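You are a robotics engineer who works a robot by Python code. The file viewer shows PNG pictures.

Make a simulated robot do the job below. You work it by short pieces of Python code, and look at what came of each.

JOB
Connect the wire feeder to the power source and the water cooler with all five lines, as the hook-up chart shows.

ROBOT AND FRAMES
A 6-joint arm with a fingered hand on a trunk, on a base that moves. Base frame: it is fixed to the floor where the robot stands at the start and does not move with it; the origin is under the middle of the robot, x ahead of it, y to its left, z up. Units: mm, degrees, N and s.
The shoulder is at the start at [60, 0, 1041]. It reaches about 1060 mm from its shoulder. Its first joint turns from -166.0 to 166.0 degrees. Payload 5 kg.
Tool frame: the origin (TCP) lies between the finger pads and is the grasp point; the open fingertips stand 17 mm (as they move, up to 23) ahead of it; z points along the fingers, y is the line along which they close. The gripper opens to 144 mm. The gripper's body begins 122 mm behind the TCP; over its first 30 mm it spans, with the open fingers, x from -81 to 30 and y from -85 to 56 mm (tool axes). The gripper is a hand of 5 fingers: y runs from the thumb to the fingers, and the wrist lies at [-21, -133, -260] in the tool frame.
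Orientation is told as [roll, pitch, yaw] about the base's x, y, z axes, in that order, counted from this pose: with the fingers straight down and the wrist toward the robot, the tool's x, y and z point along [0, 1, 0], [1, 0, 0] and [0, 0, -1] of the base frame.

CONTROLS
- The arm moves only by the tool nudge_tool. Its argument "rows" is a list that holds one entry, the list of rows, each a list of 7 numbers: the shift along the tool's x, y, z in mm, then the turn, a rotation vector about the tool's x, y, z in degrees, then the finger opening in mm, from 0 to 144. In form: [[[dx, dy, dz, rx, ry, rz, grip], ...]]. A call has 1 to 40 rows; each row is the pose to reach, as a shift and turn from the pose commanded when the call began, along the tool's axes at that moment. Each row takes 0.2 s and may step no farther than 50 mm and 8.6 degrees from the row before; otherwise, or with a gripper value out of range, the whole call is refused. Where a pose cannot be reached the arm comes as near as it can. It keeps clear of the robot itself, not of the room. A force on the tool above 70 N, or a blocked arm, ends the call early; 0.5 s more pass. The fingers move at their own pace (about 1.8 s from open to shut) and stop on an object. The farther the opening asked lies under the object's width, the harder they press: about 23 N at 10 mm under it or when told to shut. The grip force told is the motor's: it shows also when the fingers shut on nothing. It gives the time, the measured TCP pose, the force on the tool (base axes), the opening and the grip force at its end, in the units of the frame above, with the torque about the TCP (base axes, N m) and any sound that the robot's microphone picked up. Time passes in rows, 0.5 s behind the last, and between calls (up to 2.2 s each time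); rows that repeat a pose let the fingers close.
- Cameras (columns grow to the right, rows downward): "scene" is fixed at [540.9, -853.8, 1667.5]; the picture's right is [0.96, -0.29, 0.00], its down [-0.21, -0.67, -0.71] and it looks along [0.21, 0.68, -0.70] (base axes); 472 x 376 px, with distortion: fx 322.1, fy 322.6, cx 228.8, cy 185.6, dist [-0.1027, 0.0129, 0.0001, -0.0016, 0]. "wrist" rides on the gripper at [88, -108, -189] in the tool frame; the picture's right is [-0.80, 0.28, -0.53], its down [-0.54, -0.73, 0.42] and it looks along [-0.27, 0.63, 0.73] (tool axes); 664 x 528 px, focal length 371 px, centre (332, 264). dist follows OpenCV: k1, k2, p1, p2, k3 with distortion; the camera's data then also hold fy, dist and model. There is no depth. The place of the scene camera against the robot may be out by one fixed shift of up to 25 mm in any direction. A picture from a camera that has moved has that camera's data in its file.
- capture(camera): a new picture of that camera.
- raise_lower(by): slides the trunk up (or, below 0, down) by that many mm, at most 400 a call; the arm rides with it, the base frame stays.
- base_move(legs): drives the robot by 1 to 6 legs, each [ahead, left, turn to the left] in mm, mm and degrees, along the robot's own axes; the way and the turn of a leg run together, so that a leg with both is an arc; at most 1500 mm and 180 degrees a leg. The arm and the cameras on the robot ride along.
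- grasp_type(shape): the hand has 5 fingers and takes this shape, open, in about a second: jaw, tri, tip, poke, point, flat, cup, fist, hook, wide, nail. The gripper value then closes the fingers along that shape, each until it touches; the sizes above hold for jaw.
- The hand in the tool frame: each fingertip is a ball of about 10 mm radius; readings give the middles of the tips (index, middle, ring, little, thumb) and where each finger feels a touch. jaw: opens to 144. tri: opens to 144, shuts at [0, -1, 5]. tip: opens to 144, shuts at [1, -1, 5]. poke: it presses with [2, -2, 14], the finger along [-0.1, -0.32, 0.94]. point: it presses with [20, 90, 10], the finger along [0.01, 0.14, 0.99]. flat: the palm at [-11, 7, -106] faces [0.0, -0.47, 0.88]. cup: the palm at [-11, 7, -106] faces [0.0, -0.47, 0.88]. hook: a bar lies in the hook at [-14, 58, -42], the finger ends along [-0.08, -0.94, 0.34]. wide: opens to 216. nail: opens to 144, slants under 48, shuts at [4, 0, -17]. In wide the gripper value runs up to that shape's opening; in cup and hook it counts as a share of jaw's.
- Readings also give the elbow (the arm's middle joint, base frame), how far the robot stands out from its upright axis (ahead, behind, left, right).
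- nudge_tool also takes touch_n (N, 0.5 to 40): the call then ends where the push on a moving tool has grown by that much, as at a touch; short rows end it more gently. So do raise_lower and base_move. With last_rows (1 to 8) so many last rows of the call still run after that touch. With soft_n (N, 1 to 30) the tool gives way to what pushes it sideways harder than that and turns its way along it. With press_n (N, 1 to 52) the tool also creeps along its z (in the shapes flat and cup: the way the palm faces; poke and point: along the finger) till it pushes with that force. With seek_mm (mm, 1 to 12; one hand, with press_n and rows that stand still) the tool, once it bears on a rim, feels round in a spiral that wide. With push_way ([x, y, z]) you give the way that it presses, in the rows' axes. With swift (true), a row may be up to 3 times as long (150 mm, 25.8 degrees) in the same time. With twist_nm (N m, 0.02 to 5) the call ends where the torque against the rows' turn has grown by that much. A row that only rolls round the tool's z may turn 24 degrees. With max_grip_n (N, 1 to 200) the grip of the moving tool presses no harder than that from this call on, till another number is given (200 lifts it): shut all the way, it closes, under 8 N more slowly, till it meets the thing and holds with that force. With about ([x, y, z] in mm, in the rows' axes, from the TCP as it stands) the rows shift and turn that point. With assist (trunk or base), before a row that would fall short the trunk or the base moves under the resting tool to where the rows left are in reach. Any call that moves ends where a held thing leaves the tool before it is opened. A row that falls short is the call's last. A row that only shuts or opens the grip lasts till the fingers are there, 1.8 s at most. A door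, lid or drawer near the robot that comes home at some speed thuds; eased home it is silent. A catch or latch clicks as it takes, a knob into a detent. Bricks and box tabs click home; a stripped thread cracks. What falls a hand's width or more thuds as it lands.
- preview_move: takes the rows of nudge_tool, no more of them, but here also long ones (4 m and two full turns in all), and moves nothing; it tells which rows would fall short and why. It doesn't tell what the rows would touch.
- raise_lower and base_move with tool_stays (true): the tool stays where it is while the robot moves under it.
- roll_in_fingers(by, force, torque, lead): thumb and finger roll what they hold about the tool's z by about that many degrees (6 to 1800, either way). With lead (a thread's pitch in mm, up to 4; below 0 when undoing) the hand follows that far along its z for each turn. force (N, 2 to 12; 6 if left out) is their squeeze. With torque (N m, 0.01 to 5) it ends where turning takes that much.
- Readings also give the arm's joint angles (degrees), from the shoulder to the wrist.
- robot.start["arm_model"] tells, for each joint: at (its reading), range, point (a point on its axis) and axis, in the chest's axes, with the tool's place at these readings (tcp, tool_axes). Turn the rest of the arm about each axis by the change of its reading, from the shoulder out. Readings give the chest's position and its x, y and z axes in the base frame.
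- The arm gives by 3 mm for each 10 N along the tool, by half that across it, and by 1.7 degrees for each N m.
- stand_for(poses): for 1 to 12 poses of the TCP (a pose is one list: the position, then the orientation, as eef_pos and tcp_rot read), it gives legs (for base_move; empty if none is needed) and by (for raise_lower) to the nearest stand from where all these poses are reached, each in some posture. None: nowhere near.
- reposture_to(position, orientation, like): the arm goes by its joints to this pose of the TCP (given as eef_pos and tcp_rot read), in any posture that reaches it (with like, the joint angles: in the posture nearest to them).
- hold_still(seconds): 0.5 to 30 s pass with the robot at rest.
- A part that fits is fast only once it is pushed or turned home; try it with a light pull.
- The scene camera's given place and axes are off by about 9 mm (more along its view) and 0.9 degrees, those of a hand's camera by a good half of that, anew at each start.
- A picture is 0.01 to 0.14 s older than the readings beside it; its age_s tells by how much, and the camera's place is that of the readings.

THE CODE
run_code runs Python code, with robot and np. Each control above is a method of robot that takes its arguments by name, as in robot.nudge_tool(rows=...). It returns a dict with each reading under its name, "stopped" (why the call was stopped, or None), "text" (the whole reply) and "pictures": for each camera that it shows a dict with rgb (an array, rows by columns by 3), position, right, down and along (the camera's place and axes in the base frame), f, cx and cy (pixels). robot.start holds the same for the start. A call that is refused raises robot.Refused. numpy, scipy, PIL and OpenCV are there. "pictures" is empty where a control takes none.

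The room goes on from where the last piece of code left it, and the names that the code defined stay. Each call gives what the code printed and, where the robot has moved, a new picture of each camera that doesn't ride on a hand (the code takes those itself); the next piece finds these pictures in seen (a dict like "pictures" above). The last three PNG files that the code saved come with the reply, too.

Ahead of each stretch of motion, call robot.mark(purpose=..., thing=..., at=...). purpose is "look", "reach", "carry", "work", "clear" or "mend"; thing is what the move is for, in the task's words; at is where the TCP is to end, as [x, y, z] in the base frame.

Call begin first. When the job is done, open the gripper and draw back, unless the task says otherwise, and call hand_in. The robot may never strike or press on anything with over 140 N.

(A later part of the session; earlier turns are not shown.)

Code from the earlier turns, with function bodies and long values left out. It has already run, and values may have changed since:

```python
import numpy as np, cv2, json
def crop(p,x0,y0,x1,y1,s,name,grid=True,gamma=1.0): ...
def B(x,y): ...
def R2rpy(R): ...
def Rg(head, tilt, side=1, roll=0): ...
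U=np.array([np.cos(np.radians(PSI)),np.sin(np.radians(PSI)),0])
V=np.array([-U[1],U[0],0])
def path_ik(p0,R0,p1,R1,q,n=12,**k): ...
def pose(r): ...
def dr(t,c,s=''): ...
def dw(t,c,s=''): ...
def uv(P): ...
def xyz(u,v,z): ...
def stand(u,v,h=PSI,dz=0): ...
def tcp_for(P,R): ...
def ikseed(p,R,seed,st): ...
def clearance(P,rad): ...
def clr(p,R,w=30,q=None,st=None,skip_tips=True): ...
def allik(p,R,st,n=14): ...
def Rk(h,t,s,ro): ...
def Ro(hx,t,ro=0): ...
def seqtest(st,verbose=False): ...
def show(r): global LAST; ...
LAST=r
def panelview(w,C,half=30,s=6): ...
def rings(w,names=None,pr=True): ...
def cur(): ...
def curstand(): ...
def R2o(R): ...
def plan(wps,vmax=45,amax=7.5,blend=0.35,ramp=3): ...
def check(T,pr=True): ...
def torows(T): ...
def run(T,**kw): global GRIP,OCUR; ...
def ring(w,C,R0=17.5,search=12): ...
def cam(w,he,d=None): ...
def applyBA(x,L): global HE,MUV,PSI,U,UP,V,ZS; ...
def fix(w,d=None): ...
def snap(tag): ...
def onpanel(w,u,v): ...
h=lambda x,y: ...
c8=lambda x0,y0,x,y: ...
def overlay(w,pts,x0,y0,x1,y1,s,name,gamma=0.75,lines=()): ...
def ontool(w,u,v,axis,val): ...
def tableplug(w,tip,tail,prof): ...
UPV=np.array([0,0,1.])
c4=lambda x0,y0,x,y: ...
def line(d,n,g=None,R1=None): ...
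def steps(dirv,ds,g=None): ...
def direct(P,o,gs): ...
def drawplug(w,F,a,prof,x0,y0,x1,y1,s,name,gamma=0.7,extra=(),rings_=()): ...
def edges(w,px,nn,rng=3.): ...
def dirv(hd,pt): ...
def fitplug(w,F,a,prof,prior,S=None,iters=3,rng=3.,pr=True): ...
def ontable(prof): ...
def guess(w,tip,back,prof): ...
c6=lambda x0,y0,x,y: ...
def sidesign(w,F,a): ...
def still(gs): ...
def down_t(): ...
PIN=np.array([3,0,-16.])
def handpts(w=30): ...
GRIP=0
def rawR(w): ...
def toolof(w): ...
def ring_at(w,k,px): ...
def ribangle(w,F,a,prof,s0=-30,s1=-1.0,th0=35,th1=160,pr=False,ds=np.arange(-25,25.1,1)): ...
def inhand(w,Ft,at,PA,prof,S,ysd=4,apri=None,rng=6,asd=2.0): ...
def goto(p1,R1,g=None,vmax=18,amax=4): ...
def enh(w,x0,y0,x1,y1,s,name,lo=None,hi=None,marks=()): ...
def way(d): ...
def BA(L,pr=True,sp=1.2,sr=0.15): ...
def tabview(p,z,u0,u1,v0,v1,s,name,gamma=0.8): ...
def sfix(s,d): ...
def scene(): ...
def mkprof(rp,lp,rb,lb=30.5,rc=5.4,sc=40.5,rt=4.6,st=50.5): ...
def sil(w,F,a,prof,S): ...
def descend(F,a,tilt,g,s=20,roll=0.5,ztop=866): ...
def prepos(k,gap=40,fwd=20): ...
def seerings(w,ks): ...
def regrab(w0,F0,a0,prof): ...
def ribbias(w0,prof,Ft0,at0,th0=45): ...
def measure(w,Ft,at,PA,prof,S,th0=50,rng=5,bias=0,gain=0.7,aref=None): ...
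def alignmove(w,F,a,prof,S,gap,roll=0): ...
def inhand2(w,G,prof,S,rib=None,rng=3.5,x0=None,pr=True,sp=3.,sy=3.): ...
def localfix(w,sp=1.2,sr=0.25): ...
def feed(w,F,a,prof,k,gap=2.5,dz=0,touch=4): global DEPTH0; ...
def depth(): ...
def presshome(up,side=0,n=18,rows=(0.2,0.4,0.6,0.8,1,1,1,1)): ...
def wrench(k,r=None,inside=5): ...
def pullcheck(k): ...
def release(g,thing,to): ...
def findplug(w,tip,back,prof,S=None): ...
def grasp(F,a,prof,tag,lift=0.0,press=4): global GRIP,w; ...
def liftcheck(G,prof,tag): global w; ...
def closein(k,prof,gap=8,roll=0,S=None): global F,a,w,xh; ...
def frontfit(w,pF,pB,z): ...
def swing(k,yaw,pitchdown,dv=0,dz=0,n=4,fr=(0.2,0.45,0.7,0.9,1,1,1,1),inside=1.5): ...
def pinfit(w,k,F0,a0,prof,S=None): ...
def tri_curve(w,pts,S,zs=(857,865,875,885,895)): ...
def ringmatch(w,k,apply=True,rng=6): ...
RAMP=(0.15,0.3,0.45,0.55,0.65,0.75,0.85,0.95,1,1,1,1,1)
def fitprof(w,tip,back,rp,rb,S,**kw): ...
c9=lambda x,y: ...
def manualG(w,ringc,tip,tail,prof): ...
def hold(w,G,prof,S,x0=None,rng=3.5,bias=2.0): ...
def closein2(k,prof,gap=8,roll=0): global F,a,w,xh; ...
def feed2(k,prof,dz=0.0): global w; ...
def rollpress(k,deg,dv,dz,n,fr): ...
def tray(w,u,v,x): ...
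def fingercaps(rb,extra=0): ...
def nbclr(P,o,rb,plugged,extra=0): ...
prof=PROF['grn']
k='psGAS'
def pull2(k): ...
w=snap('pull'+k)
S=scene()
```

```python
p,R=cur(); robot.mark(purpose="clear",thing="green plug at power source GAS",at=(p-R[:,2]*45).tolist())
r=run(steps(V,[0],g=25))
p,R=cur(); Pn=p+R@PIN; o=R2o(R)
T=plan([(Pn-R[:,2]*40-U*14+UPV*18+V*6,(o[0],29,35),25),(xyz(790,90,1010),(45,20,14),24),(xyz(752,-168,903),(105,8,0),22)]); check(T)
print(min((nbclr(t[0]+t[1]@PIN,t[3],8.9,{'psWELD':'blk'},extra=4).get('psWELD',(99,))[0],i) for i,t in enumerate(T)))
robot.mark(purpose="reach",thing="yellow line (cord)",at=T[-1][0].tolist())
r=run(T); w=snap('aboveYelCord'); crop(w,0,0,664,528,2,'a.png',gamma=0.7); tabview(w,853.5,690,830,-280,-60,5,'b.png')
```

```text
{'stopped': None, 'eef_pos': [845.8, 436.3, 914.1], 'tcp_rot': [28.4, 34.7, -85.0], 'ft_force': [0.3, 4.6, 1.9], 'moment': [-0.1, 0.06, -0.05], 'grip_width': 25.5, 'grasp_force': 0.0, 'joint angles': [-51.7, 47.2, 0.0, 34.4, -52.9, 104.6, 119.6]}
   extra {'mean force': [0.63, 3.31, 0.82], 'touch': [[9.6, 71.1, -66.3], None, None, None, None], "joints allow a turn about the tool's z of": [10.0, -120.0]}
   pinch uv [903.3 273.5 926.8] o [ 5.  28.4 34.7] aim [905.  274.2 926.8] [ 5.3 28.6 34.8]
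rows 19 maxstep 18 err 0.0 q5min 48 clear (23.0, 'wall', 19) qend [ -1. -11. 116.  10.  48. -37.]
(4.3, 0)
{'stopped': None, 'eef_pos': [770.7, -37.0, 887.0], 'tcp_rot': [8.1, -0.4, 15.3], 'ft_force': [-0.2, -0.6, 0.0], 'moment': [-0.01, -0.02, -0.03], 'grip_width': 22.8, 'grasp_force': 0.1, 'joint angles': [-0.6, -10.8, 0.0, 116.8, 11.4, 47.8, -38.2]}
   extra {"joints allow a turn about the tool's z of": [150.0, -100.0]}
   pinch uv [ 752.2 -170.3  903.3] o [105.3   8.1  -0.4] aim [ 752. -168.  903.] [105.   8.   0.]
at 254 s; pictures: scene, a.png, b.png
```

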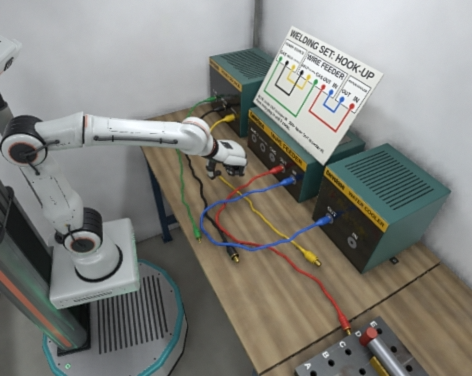

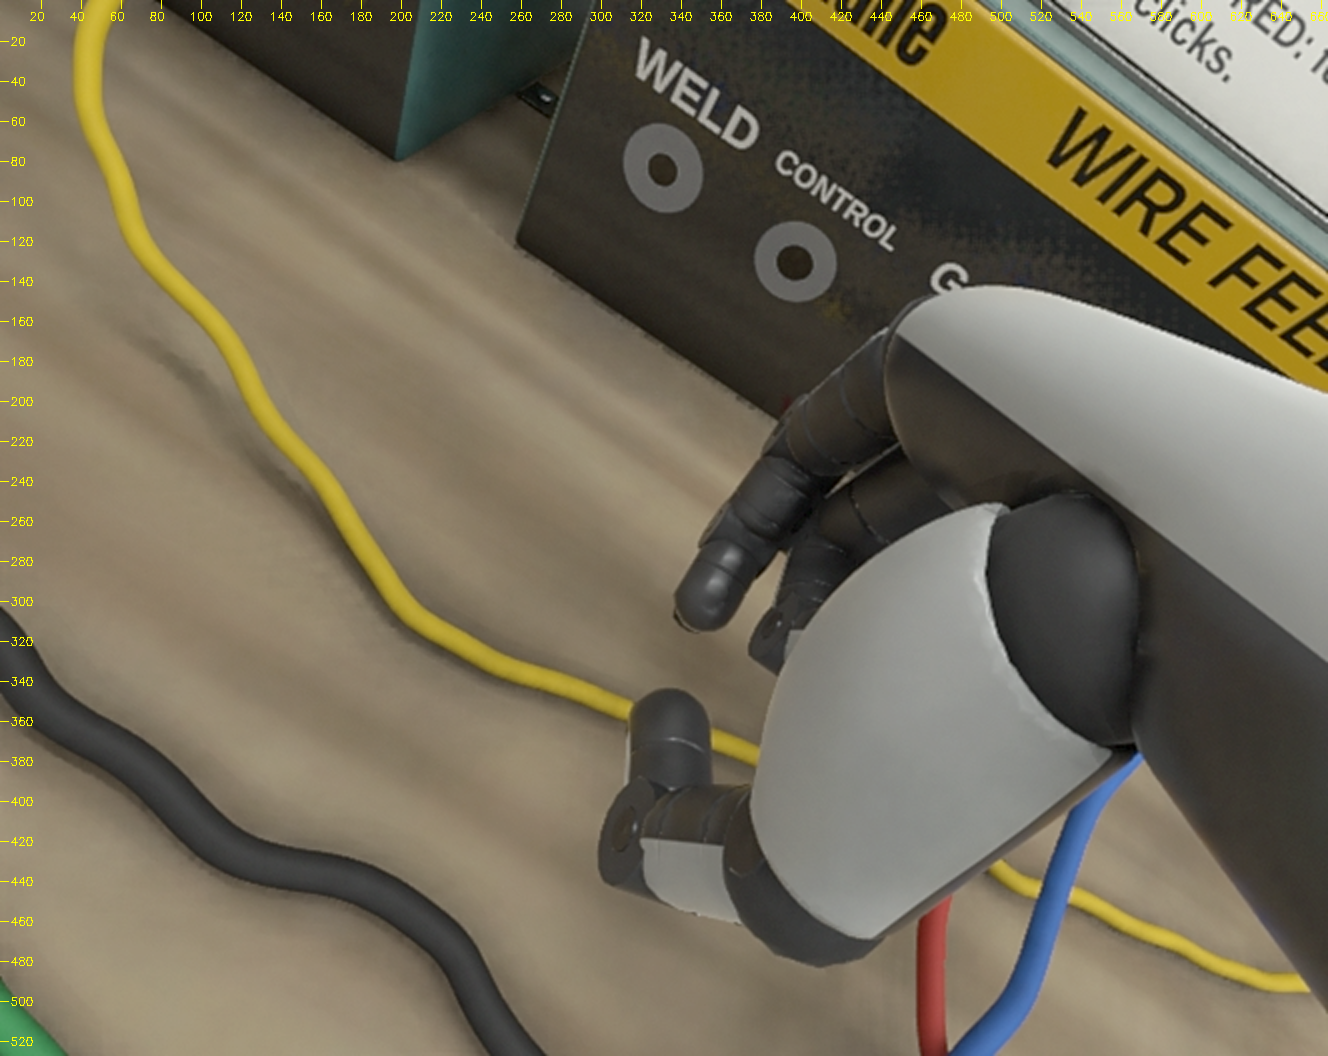

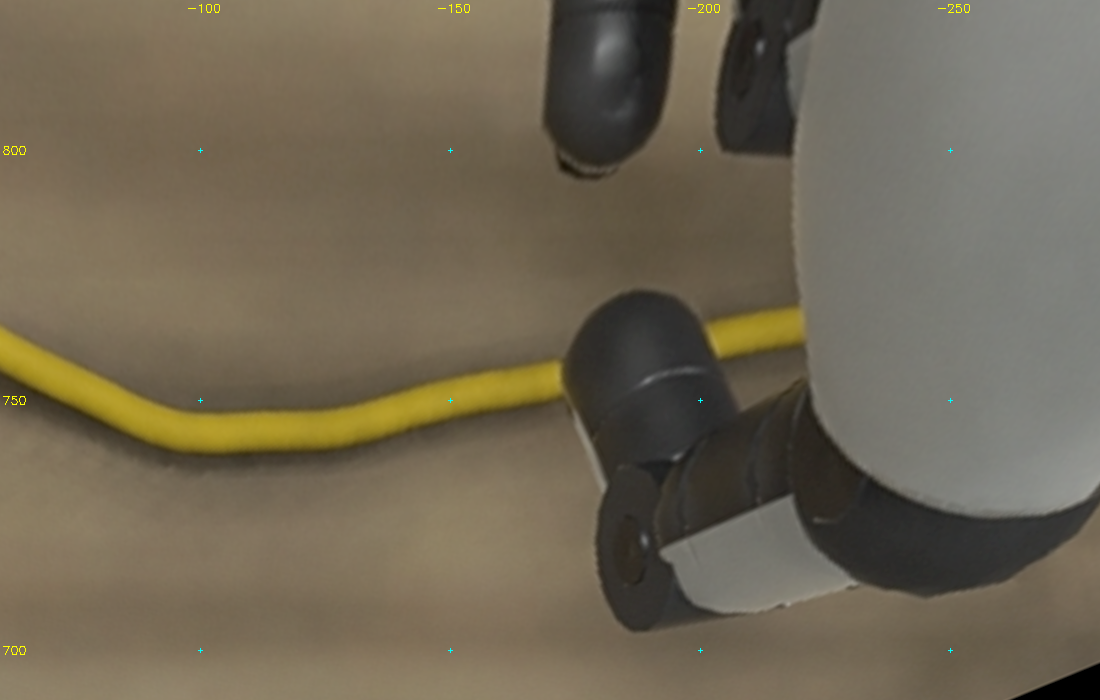

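```python
def pinchcord(P,hd,tilt=8,g=20,roll=0.5):
    a_=dirv(hd,0); r=descend(P,a_,tilt,g,s=0,roll=roll,ztop=866)
    global GRIP
    r=robot.nudge_tool(rows=still([0,0,0]),press_n=4,push_way=down_t(),max_grip_n=10); GRIP=0; show(r); print(r['fingertips']); return r
r=pinchcord(xyz(754.3,-170,853.5),109); w=snap('pinchYel'); crop(w,265,280,405,380,9,'a.png',gamma=0.6)
```

```text
rows 5 maxstep 3 err 0.0 q5min 45 clear (13.0, 'table', 1) qend [  0.  -7. 119.  17.  45. -46.]
{'stopped': None, 'eef_pos': [771.6, -35.7, 847.3], 'tcp_rot': [7.9, 0.6, 18.8], 'ft_force': [0.3, 0.1, -0.4], 'moment': [-0.02, 0.0, 0.02], 'grip_width': 19.8, 'grasp_force': 0.2, 'joint angles': [0.0, -7.3, 0.0, 118.7, 16.7, 45.0, -45.6]}
   extra {"joints allow a turn about the tool's z of": [170.0, -100.0]}
   pinch uv [ 753.6 -169.1  863.6] o [108.8   7.9   0.6] aim [ 754.5 -169.8  866. ] [109.    8.    0.5]
{'stopped': "stopped in row 6: the force on the tool changed by as much as was asked; the commanded pose now lies on the row's line, as far along as the tool got", 'eef_pos': [771.9, -37.3, 845.1], 'tcp_rot': [7.9, 0.5, 18.8], 'ft_force': [0.5, 0.4, 1.4], 'moment': [0.06, -0.06, 0.0], 'grip_width': 19.8, 'grasp_force': 0.0, 'joint angles': [0.0, -7.3, 0.0, 119.2, 17.2, 44.4, -45.9]}
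   extra {'touch': [[3.0, 18.9, -5.8], None, None, None, None], "joints allow a turn about the tool's z of": [180.0, -100.0], 'stopped in row 6': "the force on the tool changed by as much as was asked; the commanded pose now lies on the row's line, as far along as the tool got"}
   pinch uv [ 753.5 -170.7  861.4] o [108.8   7.9   0.5] aim [ 753.6 -169.1  851. ] [108.8   7.9   0.6]
{'stopped': None, 'eef_pos': [773.0, -35.5, 843.8], 'tcp_rot': [7.9, 0.5, 18.8], 'ft_force': [1.6, 0.3, 3.2], 'moment': [-0.02, 0.02, 0.0], 'grip_width': 0.0, 'grasp_force': 9.8, 'joint angles': [0.0, -7.3, 0.0, 119.1, 17.1, 44.4, -45.9]}
   extra {'mean force': [0.84, 0.21, 3.56], 'touch': [[4.4, 7.7, -5.6], None, None, None, [-2.0, -5.0, -6.1]], "joints allow a turn about the tool's z of": [180.0, -100.0]}
[[5.4, 7.9, -14.8], [-12.3, -5.3, -81.4], [-35.0, -8.5, -90.8], [-52.6, -8.9, -99.3], [4.3, -12.6, -16.8]]
at 259 s; pictures: scene, a.png
```

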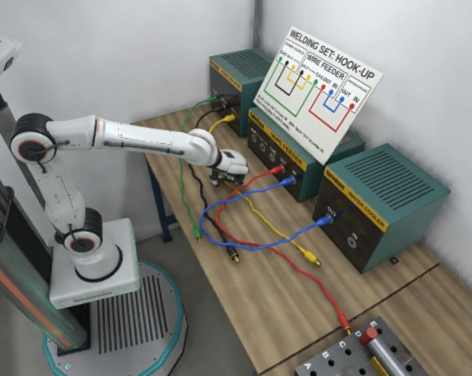

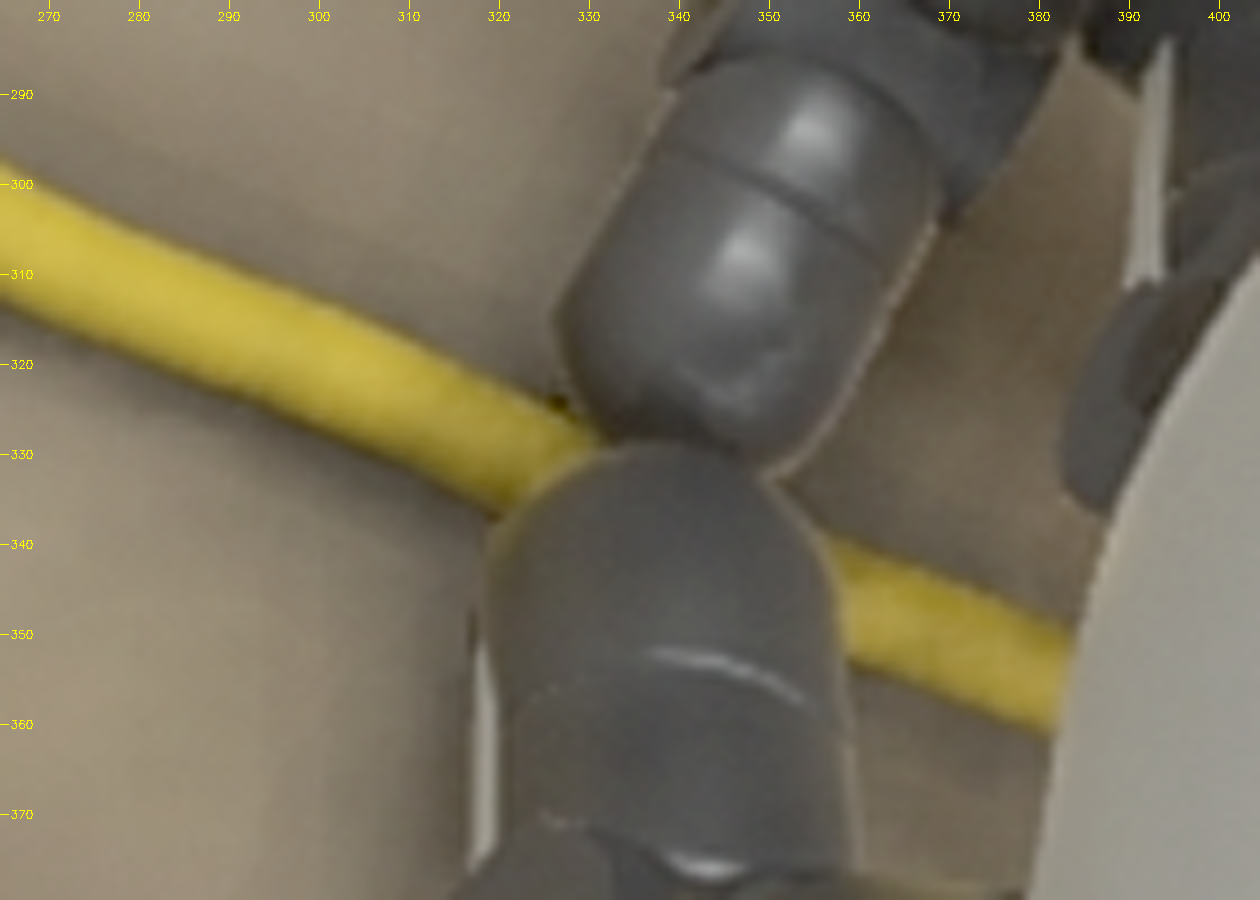

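```python
robot.mark(purpose="work",thing="yellow line, drawn out from under the loops",at=(xyz(645,180,880)-Ro(80,8,0)@PIN).tolist())
d=dirv(109,0)
p,R=cur(); o=R2o(R); T=[(p+d*x+UPV*z,R,0,o) for x,z in ((2,3),(8,7),(18,11),(28,14))]
r=run(T); w=snap('liftYel'); crop(w,200,240,440,420,5,'a.png',gamma=0.6)
```

```text
{'stopped': None, 'eef_pos': [765.3, -9.7, 856.5], 'tcp_rot': [7.9, 0.6, 18.8], 'ft_force': [1.5, 0.6, -0.2], 'moment': [-0.01, 0.01, 0.0], 'grip_width': 0.0, 'grasp_force': 5.0, 'joint angles': [-3.9, -8.9, 0.0, 119.0, 13.4, 44.4, -39.3]}
   extra {"joints allow a turn about the tool's z of": [170.0, -100.0]}
   pinch uv [ 751.9 -142.4  872.8] o [108.8   7.9   0.6] aim [ 750.6 -141.5  874.1] [108.8   7.9   0.5]
at 261 s; pictures: scene, a.png
```

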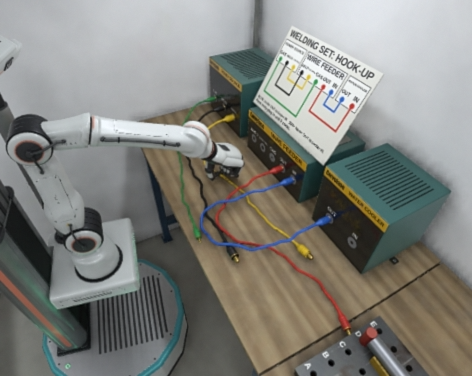

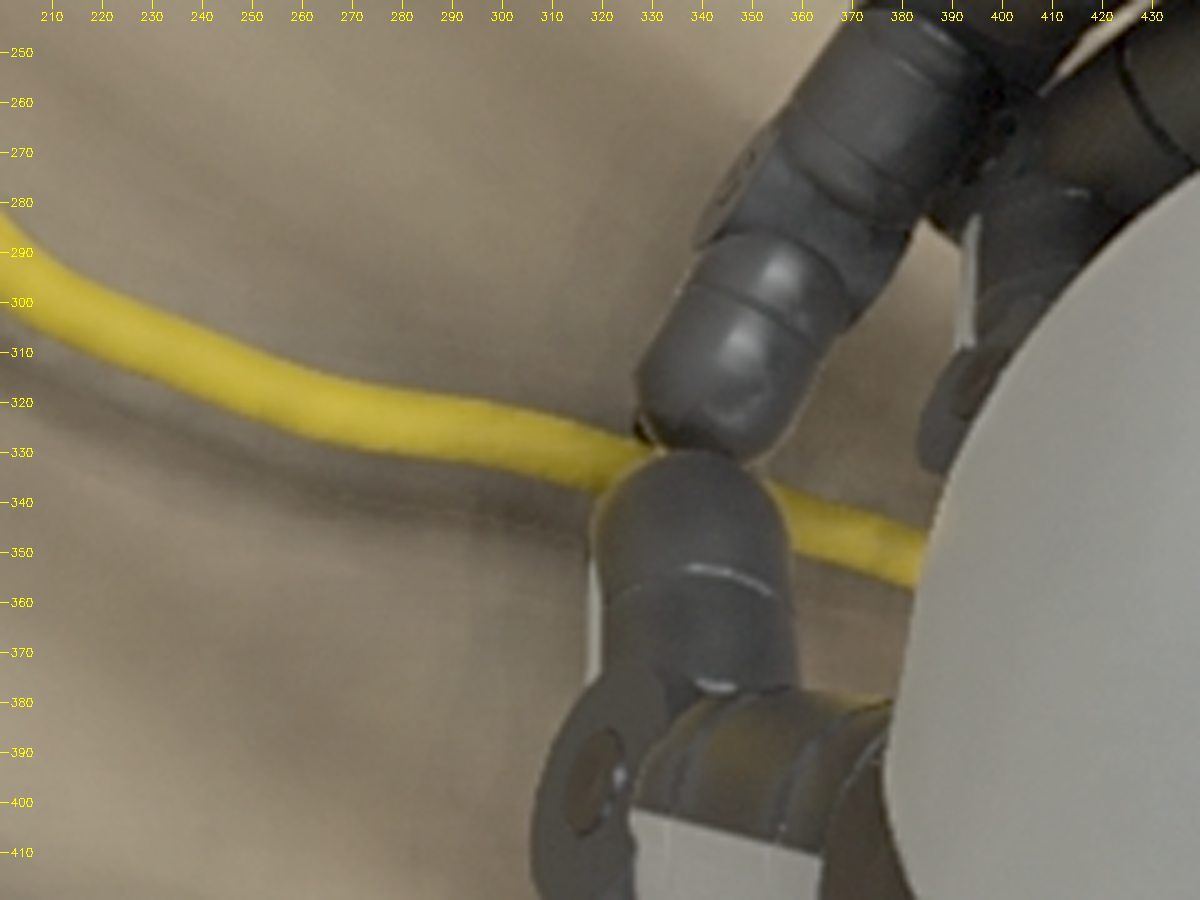

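```python
T=plan([(xyz(728,-40,886),(112,8,0),0),(xyz(690,70,892),(105,8,0),0),(xyz(648,195,888),(85,8,0),0)],vmax=28,amax=5); check(T)
r=run(T); w=snap('dragYel'); crop(w,0,0,664,528,2,'a.png',gamma=0.7); S=scene(); tabview(S,857,500,960,-850,400,1.2,'b.png')
```

```text
rows 15 maxstep 12 err 0.0 q5min 40 clear (21.0, 'table', 1) qend [-64.  -1. 109. -57.  67.  71.]
{'stopped': None, 'eef_pos': [602.2, 306.3, 873.0], 'tcp_rot': [8.1, 0.1, -4.7], 'ft_force': [-0.2, -0.2, -0.6], 'moment': [0.02, 0.02, -0.03], 'grip_width': 0.0, 'grasp_force': 4.1, 'joint angles': [-64.4, -1.7, 0.0, 109.4, -56.6, 66.6, 70.8]}
   extra {"joints allow a turn about the tool's z of": [170.0, -40.0]}
   pinch uv [646.6 197.1 889.3] o [85.3  8.1  0.1] aim [648. 195. 888.] [85.  8.  0.]
at 265 s; pictures: scene, a.png, b.png
```

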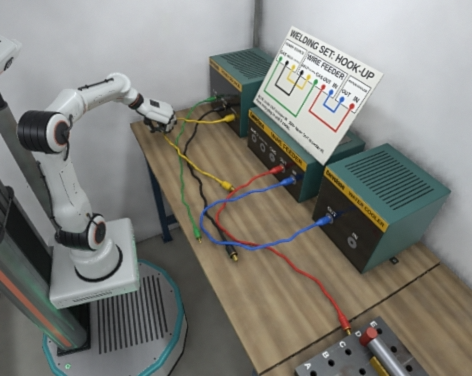

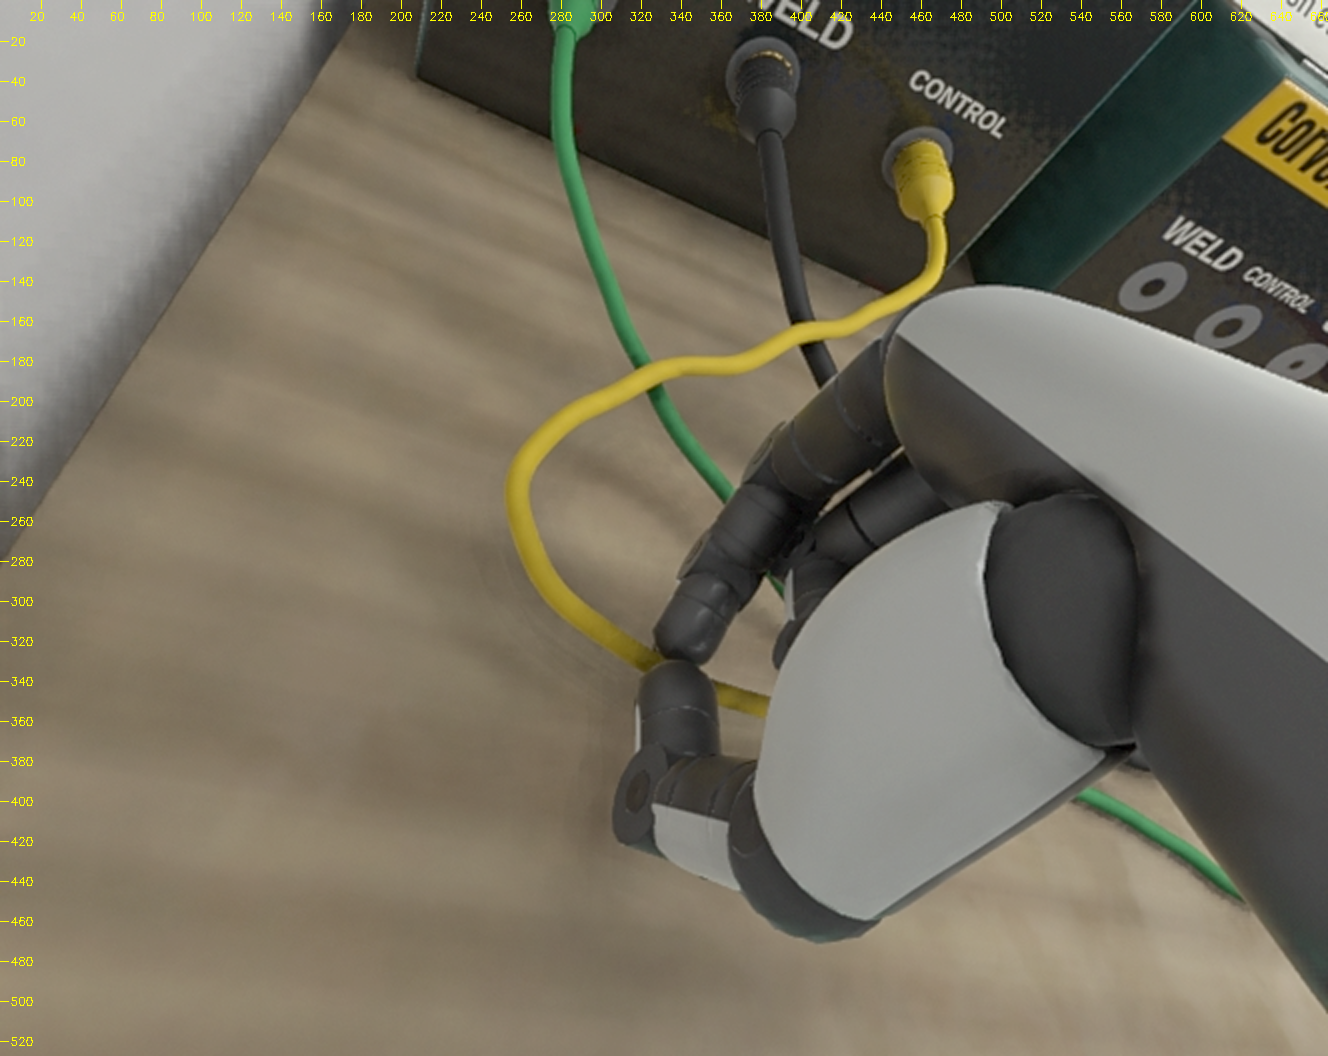

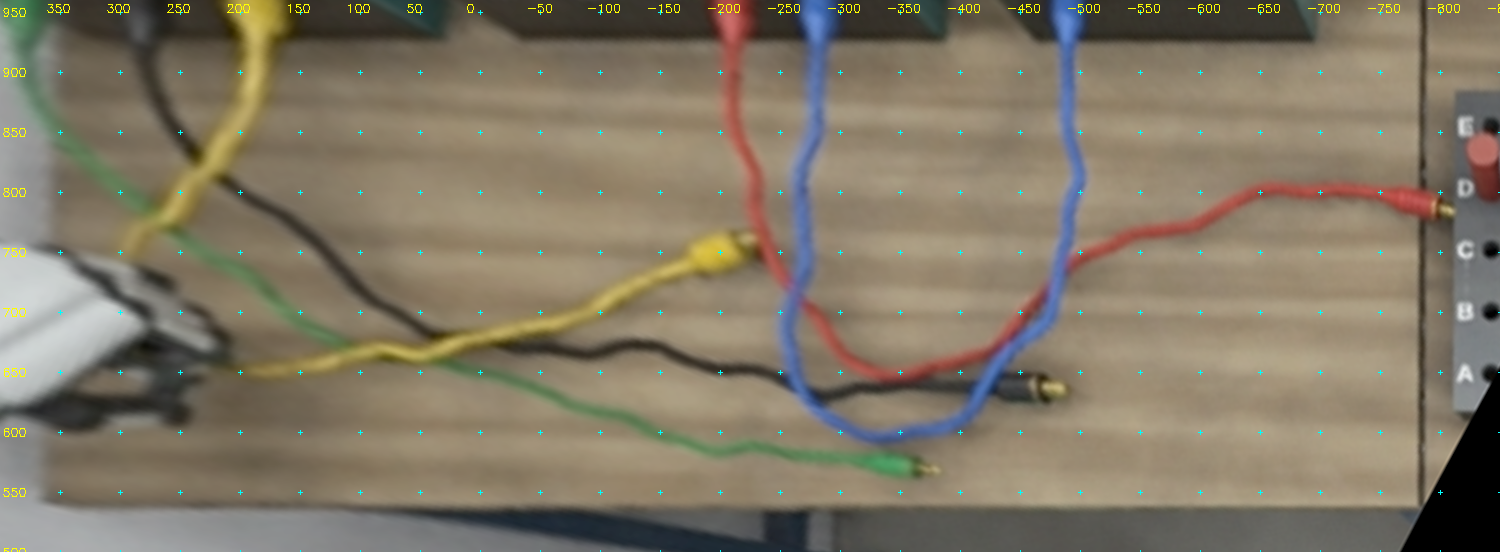

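```python
T=plan([(xyz(640,214,864),(82,8,0),0)],vmax=14,amax=4,ramp=2); r=run(T)
robot.mark(purpose="clear",thing="yellow line (cord)",at=(cur()[0]+UPV*45).tolist())
r=run(steps(V,[0],g=22))
T=plan([(xyz(640,195,935),(85,8,0),22),(xyz(650,-130,935),(88,8,0),22),(xyz(654,-180,903),(88,8,0),22)]); check(T)
robot.mark(purpose="reach",thing="black line (cord)",at=T[-1][0].tolist())
r=run(T); w=snap('aboveBlkCord'); tabview(w,854.5,590,730,-290,-70,5,'a.png'); S=scene(); tabview(S,857,500,960,-850,400,1.2,'b.png')
```

```text
{'stopped': None, 'eef_pos': [593.9, 321.2, 846.7], 'tcp_rot': [8.0, 0.1, -8.3], 'ft_force': [-0.4, -0.5, -0.1], 'moment': [-0.04, -0.01, 0.01], 'grip_width': 0.0, 'grasp_force': 4.7, 'joint angles': [-67.2, 2.2, 0.0, 108.9, -59.4, 68.3, 78.2]}
   extra {"joints allow a turn about the tool's z of": [160.0, -40.0]}
   pinch uv [641.1 213.2 863. ] o [81.7  8.   0.1] aim [640. 214. 864.] [82.  8.  0.]
{'stopped': None, 'eef_pos': [593.9, 321.1, 846.7], 'tcp_rot': [8.0, 0.1, -8.3], 'ft_force': [-0.1, 0.3, -0.3], 'moment': [0.02, 0.01, 0.03], 'grip_width': 22.8, 'grasp_force': 0.0, 'joint angles': [-67.2, 2.2, 0.0, 108.9, -59.4, 68.3, 78.1]}
   extra {'mean force': [0.21, -0.28, -0.16], "joints allow a turn about the tool's z of": [160.0, -40.0]}
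   pinch uv [641.1 213.1 863. ] o [81.7  8.   0.1] aim [641.1 213.2 863. ] [81.7  8.   0.1]
rows 12 maxstep 13 err 0.0 q5min 48 clear (24.0, 'table', 1) qend [ -3. -31. 132.  -7.  48.  -8.]
{'stopped': None, 'eef_pos': [639.3, 88.3, 918.7], 'tcp_rot': [8.2, 0.0, -3.0], 'ft_force': [0.2, -1.0, -0.1], 'moment': [0.02, 0.04, 0.02], 'grip_width': 22.0, 'grasp_force': 0.0, 'joint angles': [-36.6, -27.7, 0.0, 125.9, -38.3, 58.3, 36.3]}
   extra {'out of reach, approached as far as the arm can': "row 8 (row 8: the arm would meet the robot's body; short by 31.0 mm and 0.0 degrees)", "joints allow a turn about the tool's z of": [200.0, 0.0]}
   pinch uv [645.1 -24.  935. ] o [87.   8.2 -0. ] aim [ 654. -180.  903.] [88.  8.  0.]
at 270 s; pictures: scene, a.png, b.png
```

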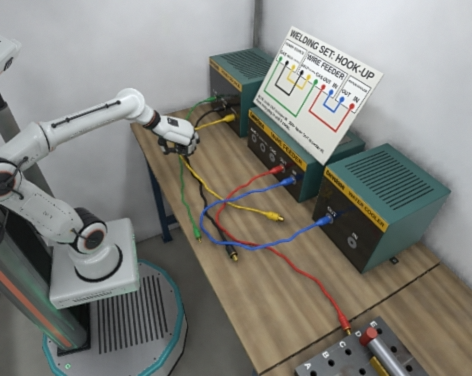

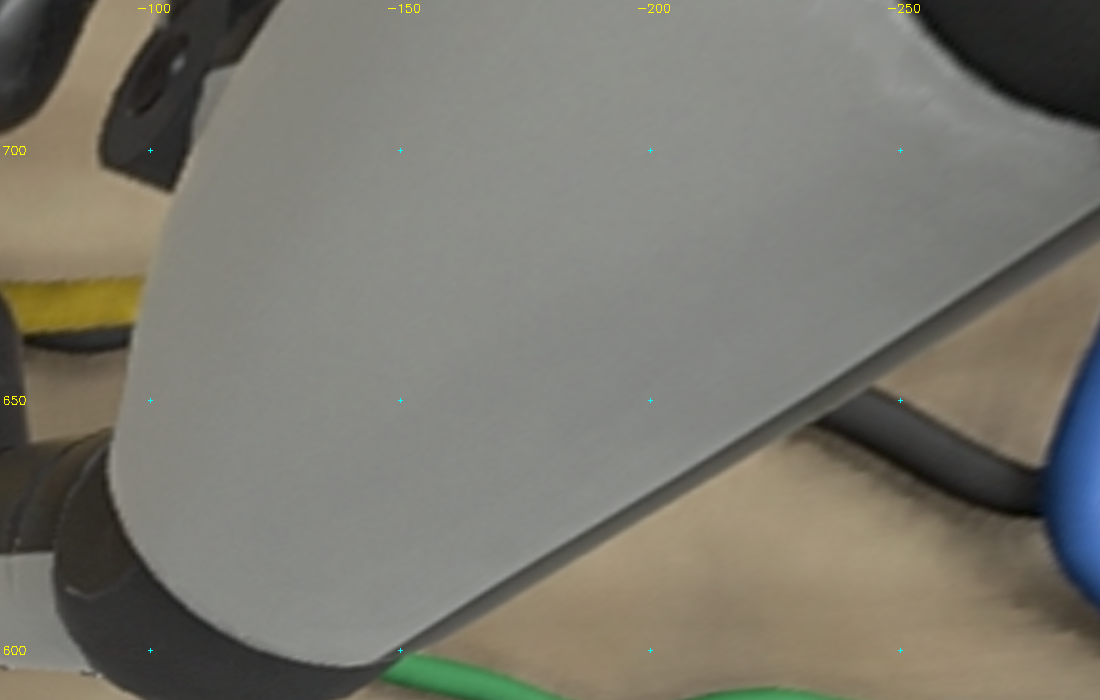

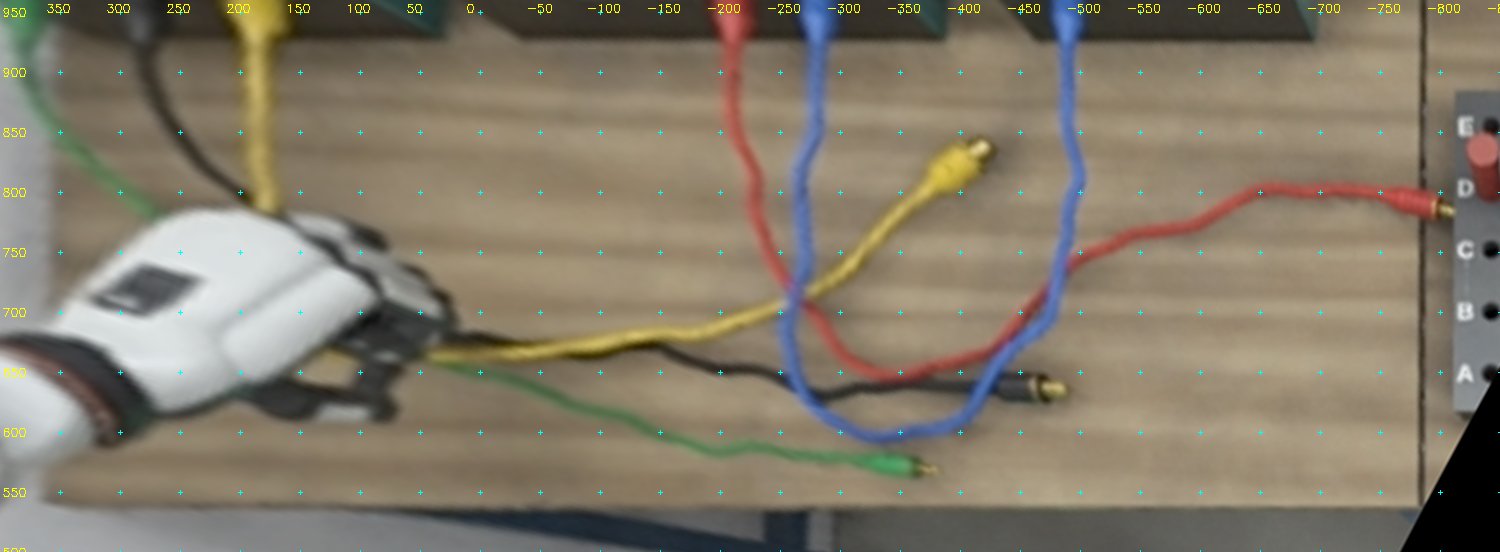

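```python
T=plan([(xyz(690,-90,965),(20,8,0),22),(xyz(694,-205,945),(-55,8,0),21),(xyz(696,-226,903),(-66,8,0),20)]); check(T)
print(robot.preview_move(rows=[torows(T)])['text'][:200])
robot.mark(purpose="mend",thing="yellow line (cord)",at=T[-1][0].tolist())
r=run(T); w=snap('aboveYelCord2'); tabview(w,853.5,620,860,-440,-160,4,'a.png'); S=scene(); tabview(S,857,500,960,-850,400,1.2,'b.png')
```

```text
rows 23 maxstep 7 err 0.0 q5min 60 clear (50.0, 'table', 1) qend [-14.  19.  82. -76. 151. 108.]
every row is in reach
fingertips at the last pose, as now bent (base frame): [[706.0, -109.0, 904.0], [721.0, -78.0, 953.0], [716.0, -54.0, 961.0], [710.0, -36.0, 968.0], [746.0, -91.0, 906.0]]
{'stopped': None, 'eef_pos': [724.6, -100.6, 886.8], 'tcp_rot': [8.2, -0.1, -156.2], 'ft_force': [-0.6, 0.6, 0.1], 'moment': [-0.01, 0.0, 0.01], 'grip_width': 21.6, 'grasp_force': 0.0, 'joint angles': [-14.4, 19.1, 0.0, 82.1, -76.9, 151.8, 108.0]}
   extra {"joints allow a turn about the tool's z of": [60.0, -280.0]}
   pinch uv [ 696.1 -226.3  903.1] o [-66.2   8.2  -0.1] aim [ 696. -226.  903.] [-66.   8.   0.]
at 275 s; pictures: scene, a.png, b.png
```

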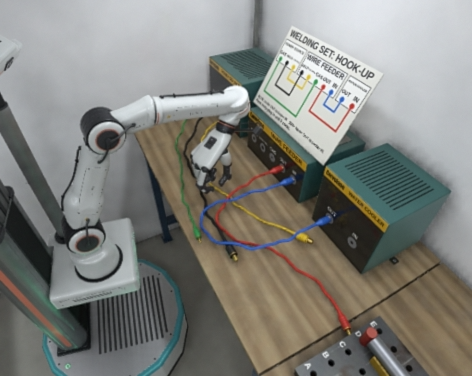

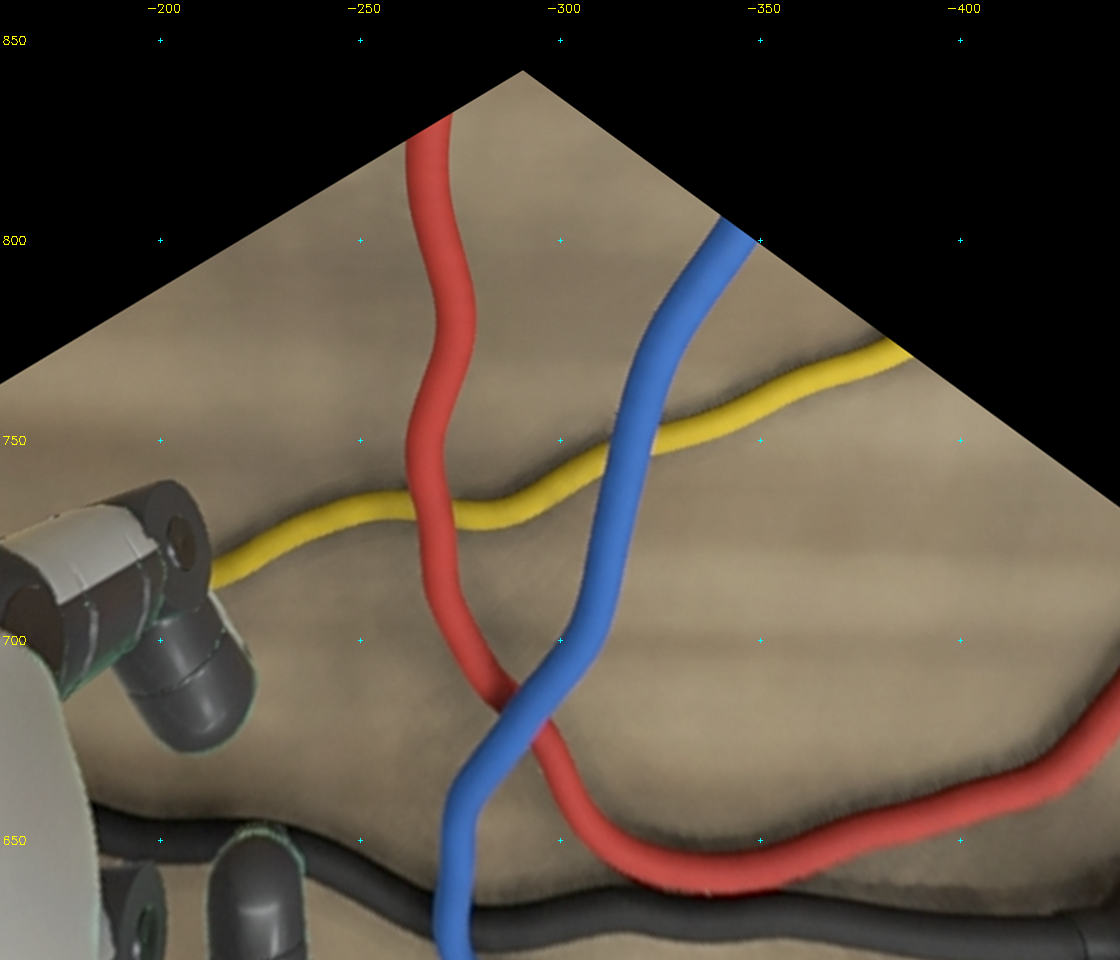

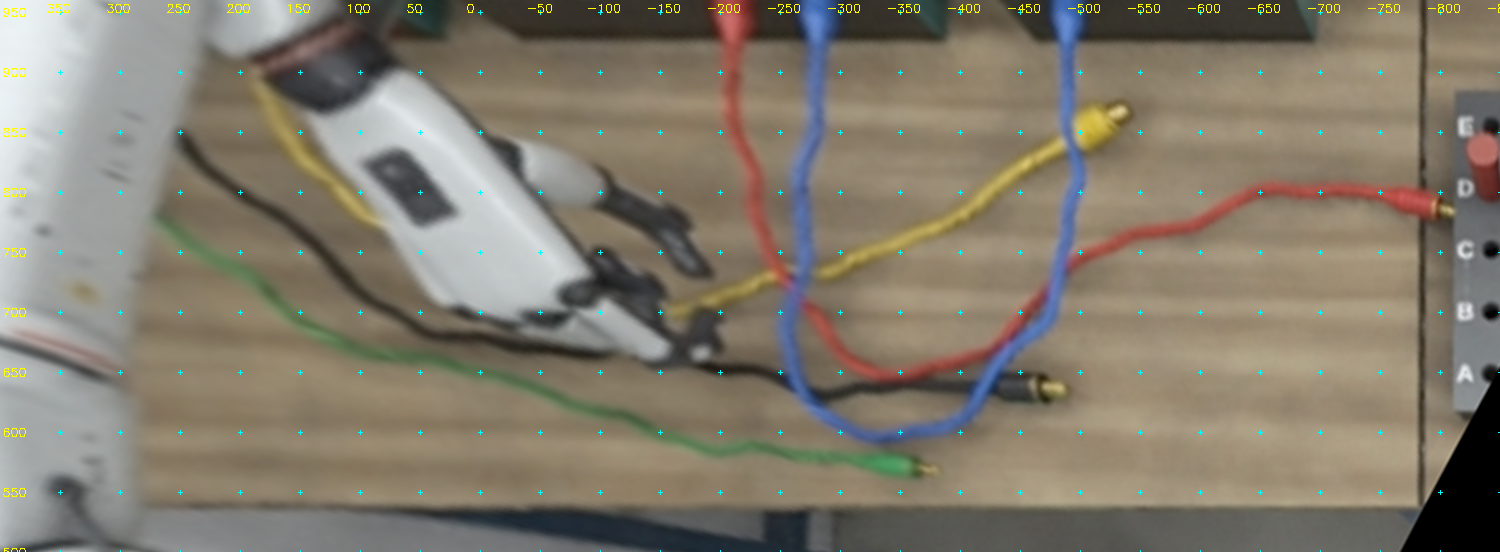

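```python
def cordpts(w,col,z,box):
    hsv=cv2.cvtColor(w['rgb'],cv2.COLOR_RGB2HSV); H_,S_,V_=[hsv[...,i].astype(int) for i in range(3)]
    m={'yel':(H_>20)&(H_<34)&(S_>150)&(V_>70),'grn':(H_>50)&(H_<85)&(S_>90)&(V_>40),'red':((H_<6)|(H_>172))&(S_>110)&(V_>60)}[col]
    yy,xx=np.nonzero(m); Rn=np.stack([w['right'],w['down'],w['along']],1); D=np.c_[(xx-w['cx'])/w['f'],(yy-w['cy'])/w['f'],np.ones(len(xx))]@Rn.T
    t=(z-w['position'][2])/D[:,2]; P=w['position']+D*t[:,None]; Q=np.c_[P@U,P@V]; ok=(t>0)&(Q[:,0]>box[0])&(Q[:,0]<box[1])&(Q[:,1]>box[2])&(Q[:,1]<box[3]); return Q[ok]
w=snap('aboveYelCord3'); Q=cordpts(w,'yel',853.7,(650,800,-262,-214)); print(len(Q)); c=np.polyfit(Q[:,1],Q[:,0],2); u0=np.polyval(c,-224); print('u',u0,'slope',np.degrees(np.arctan(-np.polyval(np.polyder(c),-224))))
r=pinchcord(xyz(u0,-224,853.7),-62,g=24); w=snap('pinchYel2'); crop(w,200,240,440,420,5,'a.png',gamma=0.6); S=scene(); tabview(S,857,500,960,-850,400,1.2,'b.png')
```

```text
1024
u 722.0730448425311 slope 30.201448635289218
rows 5 maxstep 3 err 0.0 q5min 141 clear (13.0, 'table', 1) qend [-15.  23.  82. -70. 141. 114.]
{'stopped': None, 'eef_pos': [752.1, -94.2, 851.2], 'tcp_rot': [8.1, 0.7, -151.7], 'ft_force': [0.2, 0.0, -0.6], 'moment': [0.04, 0.01, 0.0], 'grip_width': 22.8, 'grasp_force': 0.0, 'joint angles': [-15.1, 22.8, 0.0, 81.5, -69.9, 141.1, 113.8]}
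   extra {"joints allow a turn about the tool's z of": [60.0, -150.0]}
   pinch uv [ 724.1 -224.8  867.5] o [-61.7   8.1   0.7] aim [ 722.5 -224.8  866. ] [-62.    8.    0.5]
{'stopped': "stopped in row 8: the force on the tool changed by as much as was asked; the commanded pose now lies on the row's line, as far along as the tool got", 'eef_pos': [750.3, -93.7, 844.1], 'tcp_rot': [8.1, 0.6, -151.7], 'ft_force': [0.2, 0.8, 0.8], 'moment': [0.0, 0.01, -0.02], 'grip_width': 23.4, 'grasp_force': 0.0, 'joint angles': [-15.1, 23.0, 0.0, 82.3, -68.6, 139.4, 115.3]}
   extra {'touch': [[2.3, 21.9, -6.3], None, None, None, None], "joints allow a turn about the tool's z of": [60.0, -150.0], 'stopped in row 8': "the force on the tool changed by as much as was asked; the commanded pose now lies on the row's line, as far along as the tool got"}
   pinch uv [ 722.5 -224.   860.4] o [-61.7   8.1   0.6] aim [ 724.1 -224.8  854.9] [-61.7   8.1   0.7]
{'stopped': None, 'eef_pos': [750.7, -93.9, 844.6], 'tcp_rot': [8.2, 0.7, -151.6], 'ft_force': [0.2, -0.8, 4.6], 'moment': [-0.02, 0.03, 0.02], 'grip_width': 0.0, 'grasp_force': 9.9, 'joint angles': [-15.1, 23.0, 0.0, 82.3, -68.6, 139.4, 115.3]}
   extra {'mean force': [-0.83, -0.03, 3.6], 'touch': [[4.2, 8.1, -4.5], None, None, None, [-1.5, -3.8, -5.9]], "joints allow a turn about the tool's z of": [60.0, -150.0]}
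[[4.8, 8.1, -14.9], [-12.4, -4.6, -80.6], [-35.4, -9.3, -90.9], [-52.3, -9.2, -98.4], [1.7, -12.1, -17.2]]
at 282 s; pictures: scene, a.png, b.png
```

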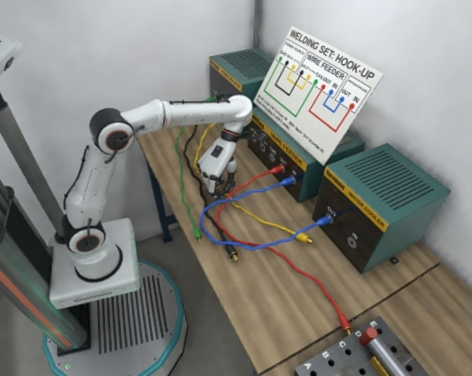

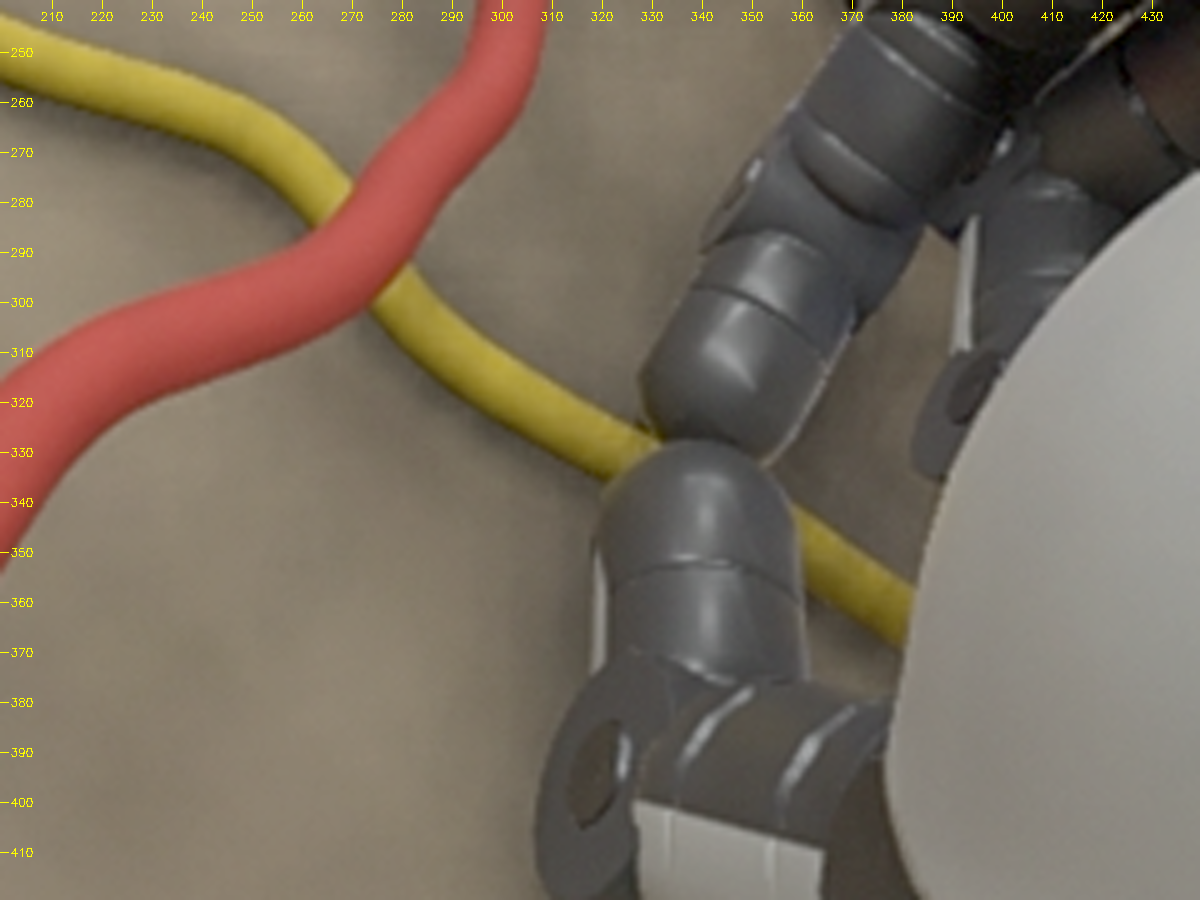

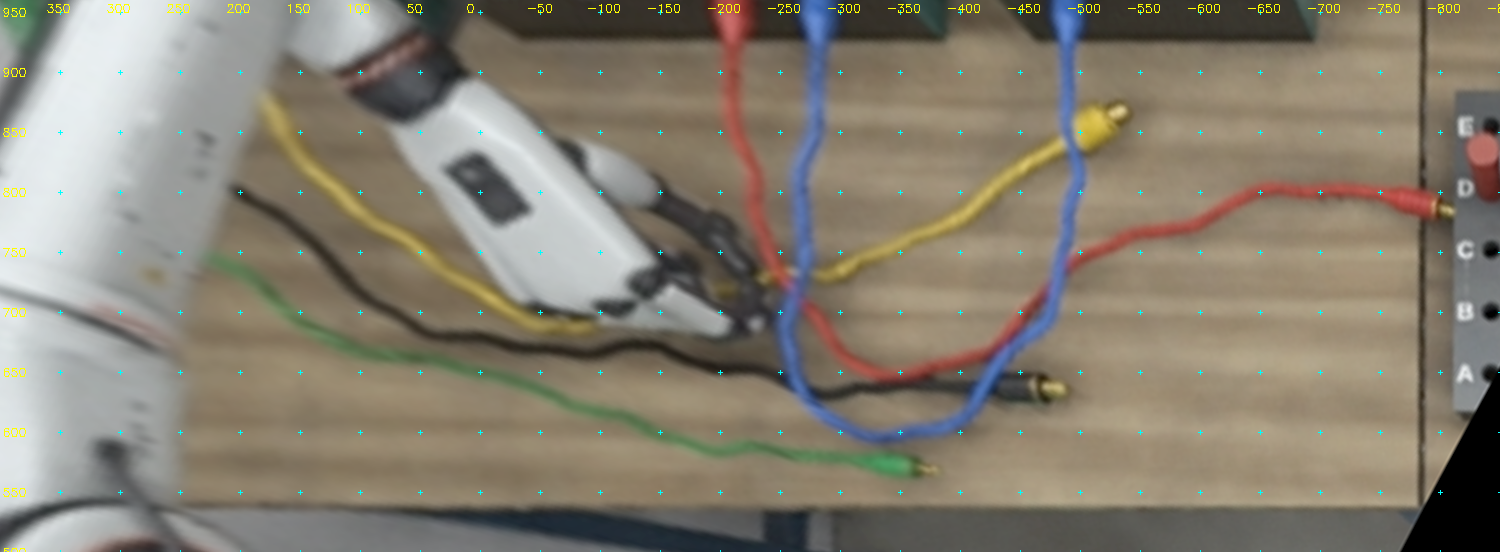

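```python
T=plan([(xyz(720,-190,874),(-64,8,0),0),(xyz(700,-60,888),(-66,8,0),0),(xyz(640,75,888),(-58,8,0),0),(xyz(618,103,865),(-55,8,0),0)],vmax=28,amax=5); check(T)
print(robot.preview_move(rows=[torows(T)])['text'][:100])
robot.mark(purpose="work",thing="yellow line, drawn out from under the loops",at=T[-1][0].tolist())
r=run(T); w=snap('dragYel2'); crop(w,0,0,664,528,2,'a.png',gamma=0.7); S=scene(); tabview(S,857,500,960,-850,400,1.2,'b.png')
```

```text
rows 15 maxstep 4 err 0.0 q5min 141 clear (11.0, 'table', 1) qend [-50.  27.  76. -61. 153. 134.]
every row is in reach
fingertips at the last pose, as now bent (base frame): [[587.0, 204.0, 863.0],
{'stopped': None, 'eef_pos': [594.0, 210.6, 850.8], 'tcp_rot': [7.7, 0.1, -145.3], 'ft_force': [10.6, -1.7, 13.5], 'moment': [0.0, 0.18, -0.07], 'grip_width': 0.0, 'grasp_force': 9.6, 'joint angles': [-49.9, 27.4, 0.0, 75.0, -61.6, 153.5, 133.1]}
   extra {"joints allow a turn about the tool's z of": [30.0, -310.0]}
   pinch uv [622.  102.9 867.1] o [-55.3   7.7   0.1] aim [618. 103. 865.] [-55.   8.   0.]
at 285 s; pictures: scene, a.png, b.png
```

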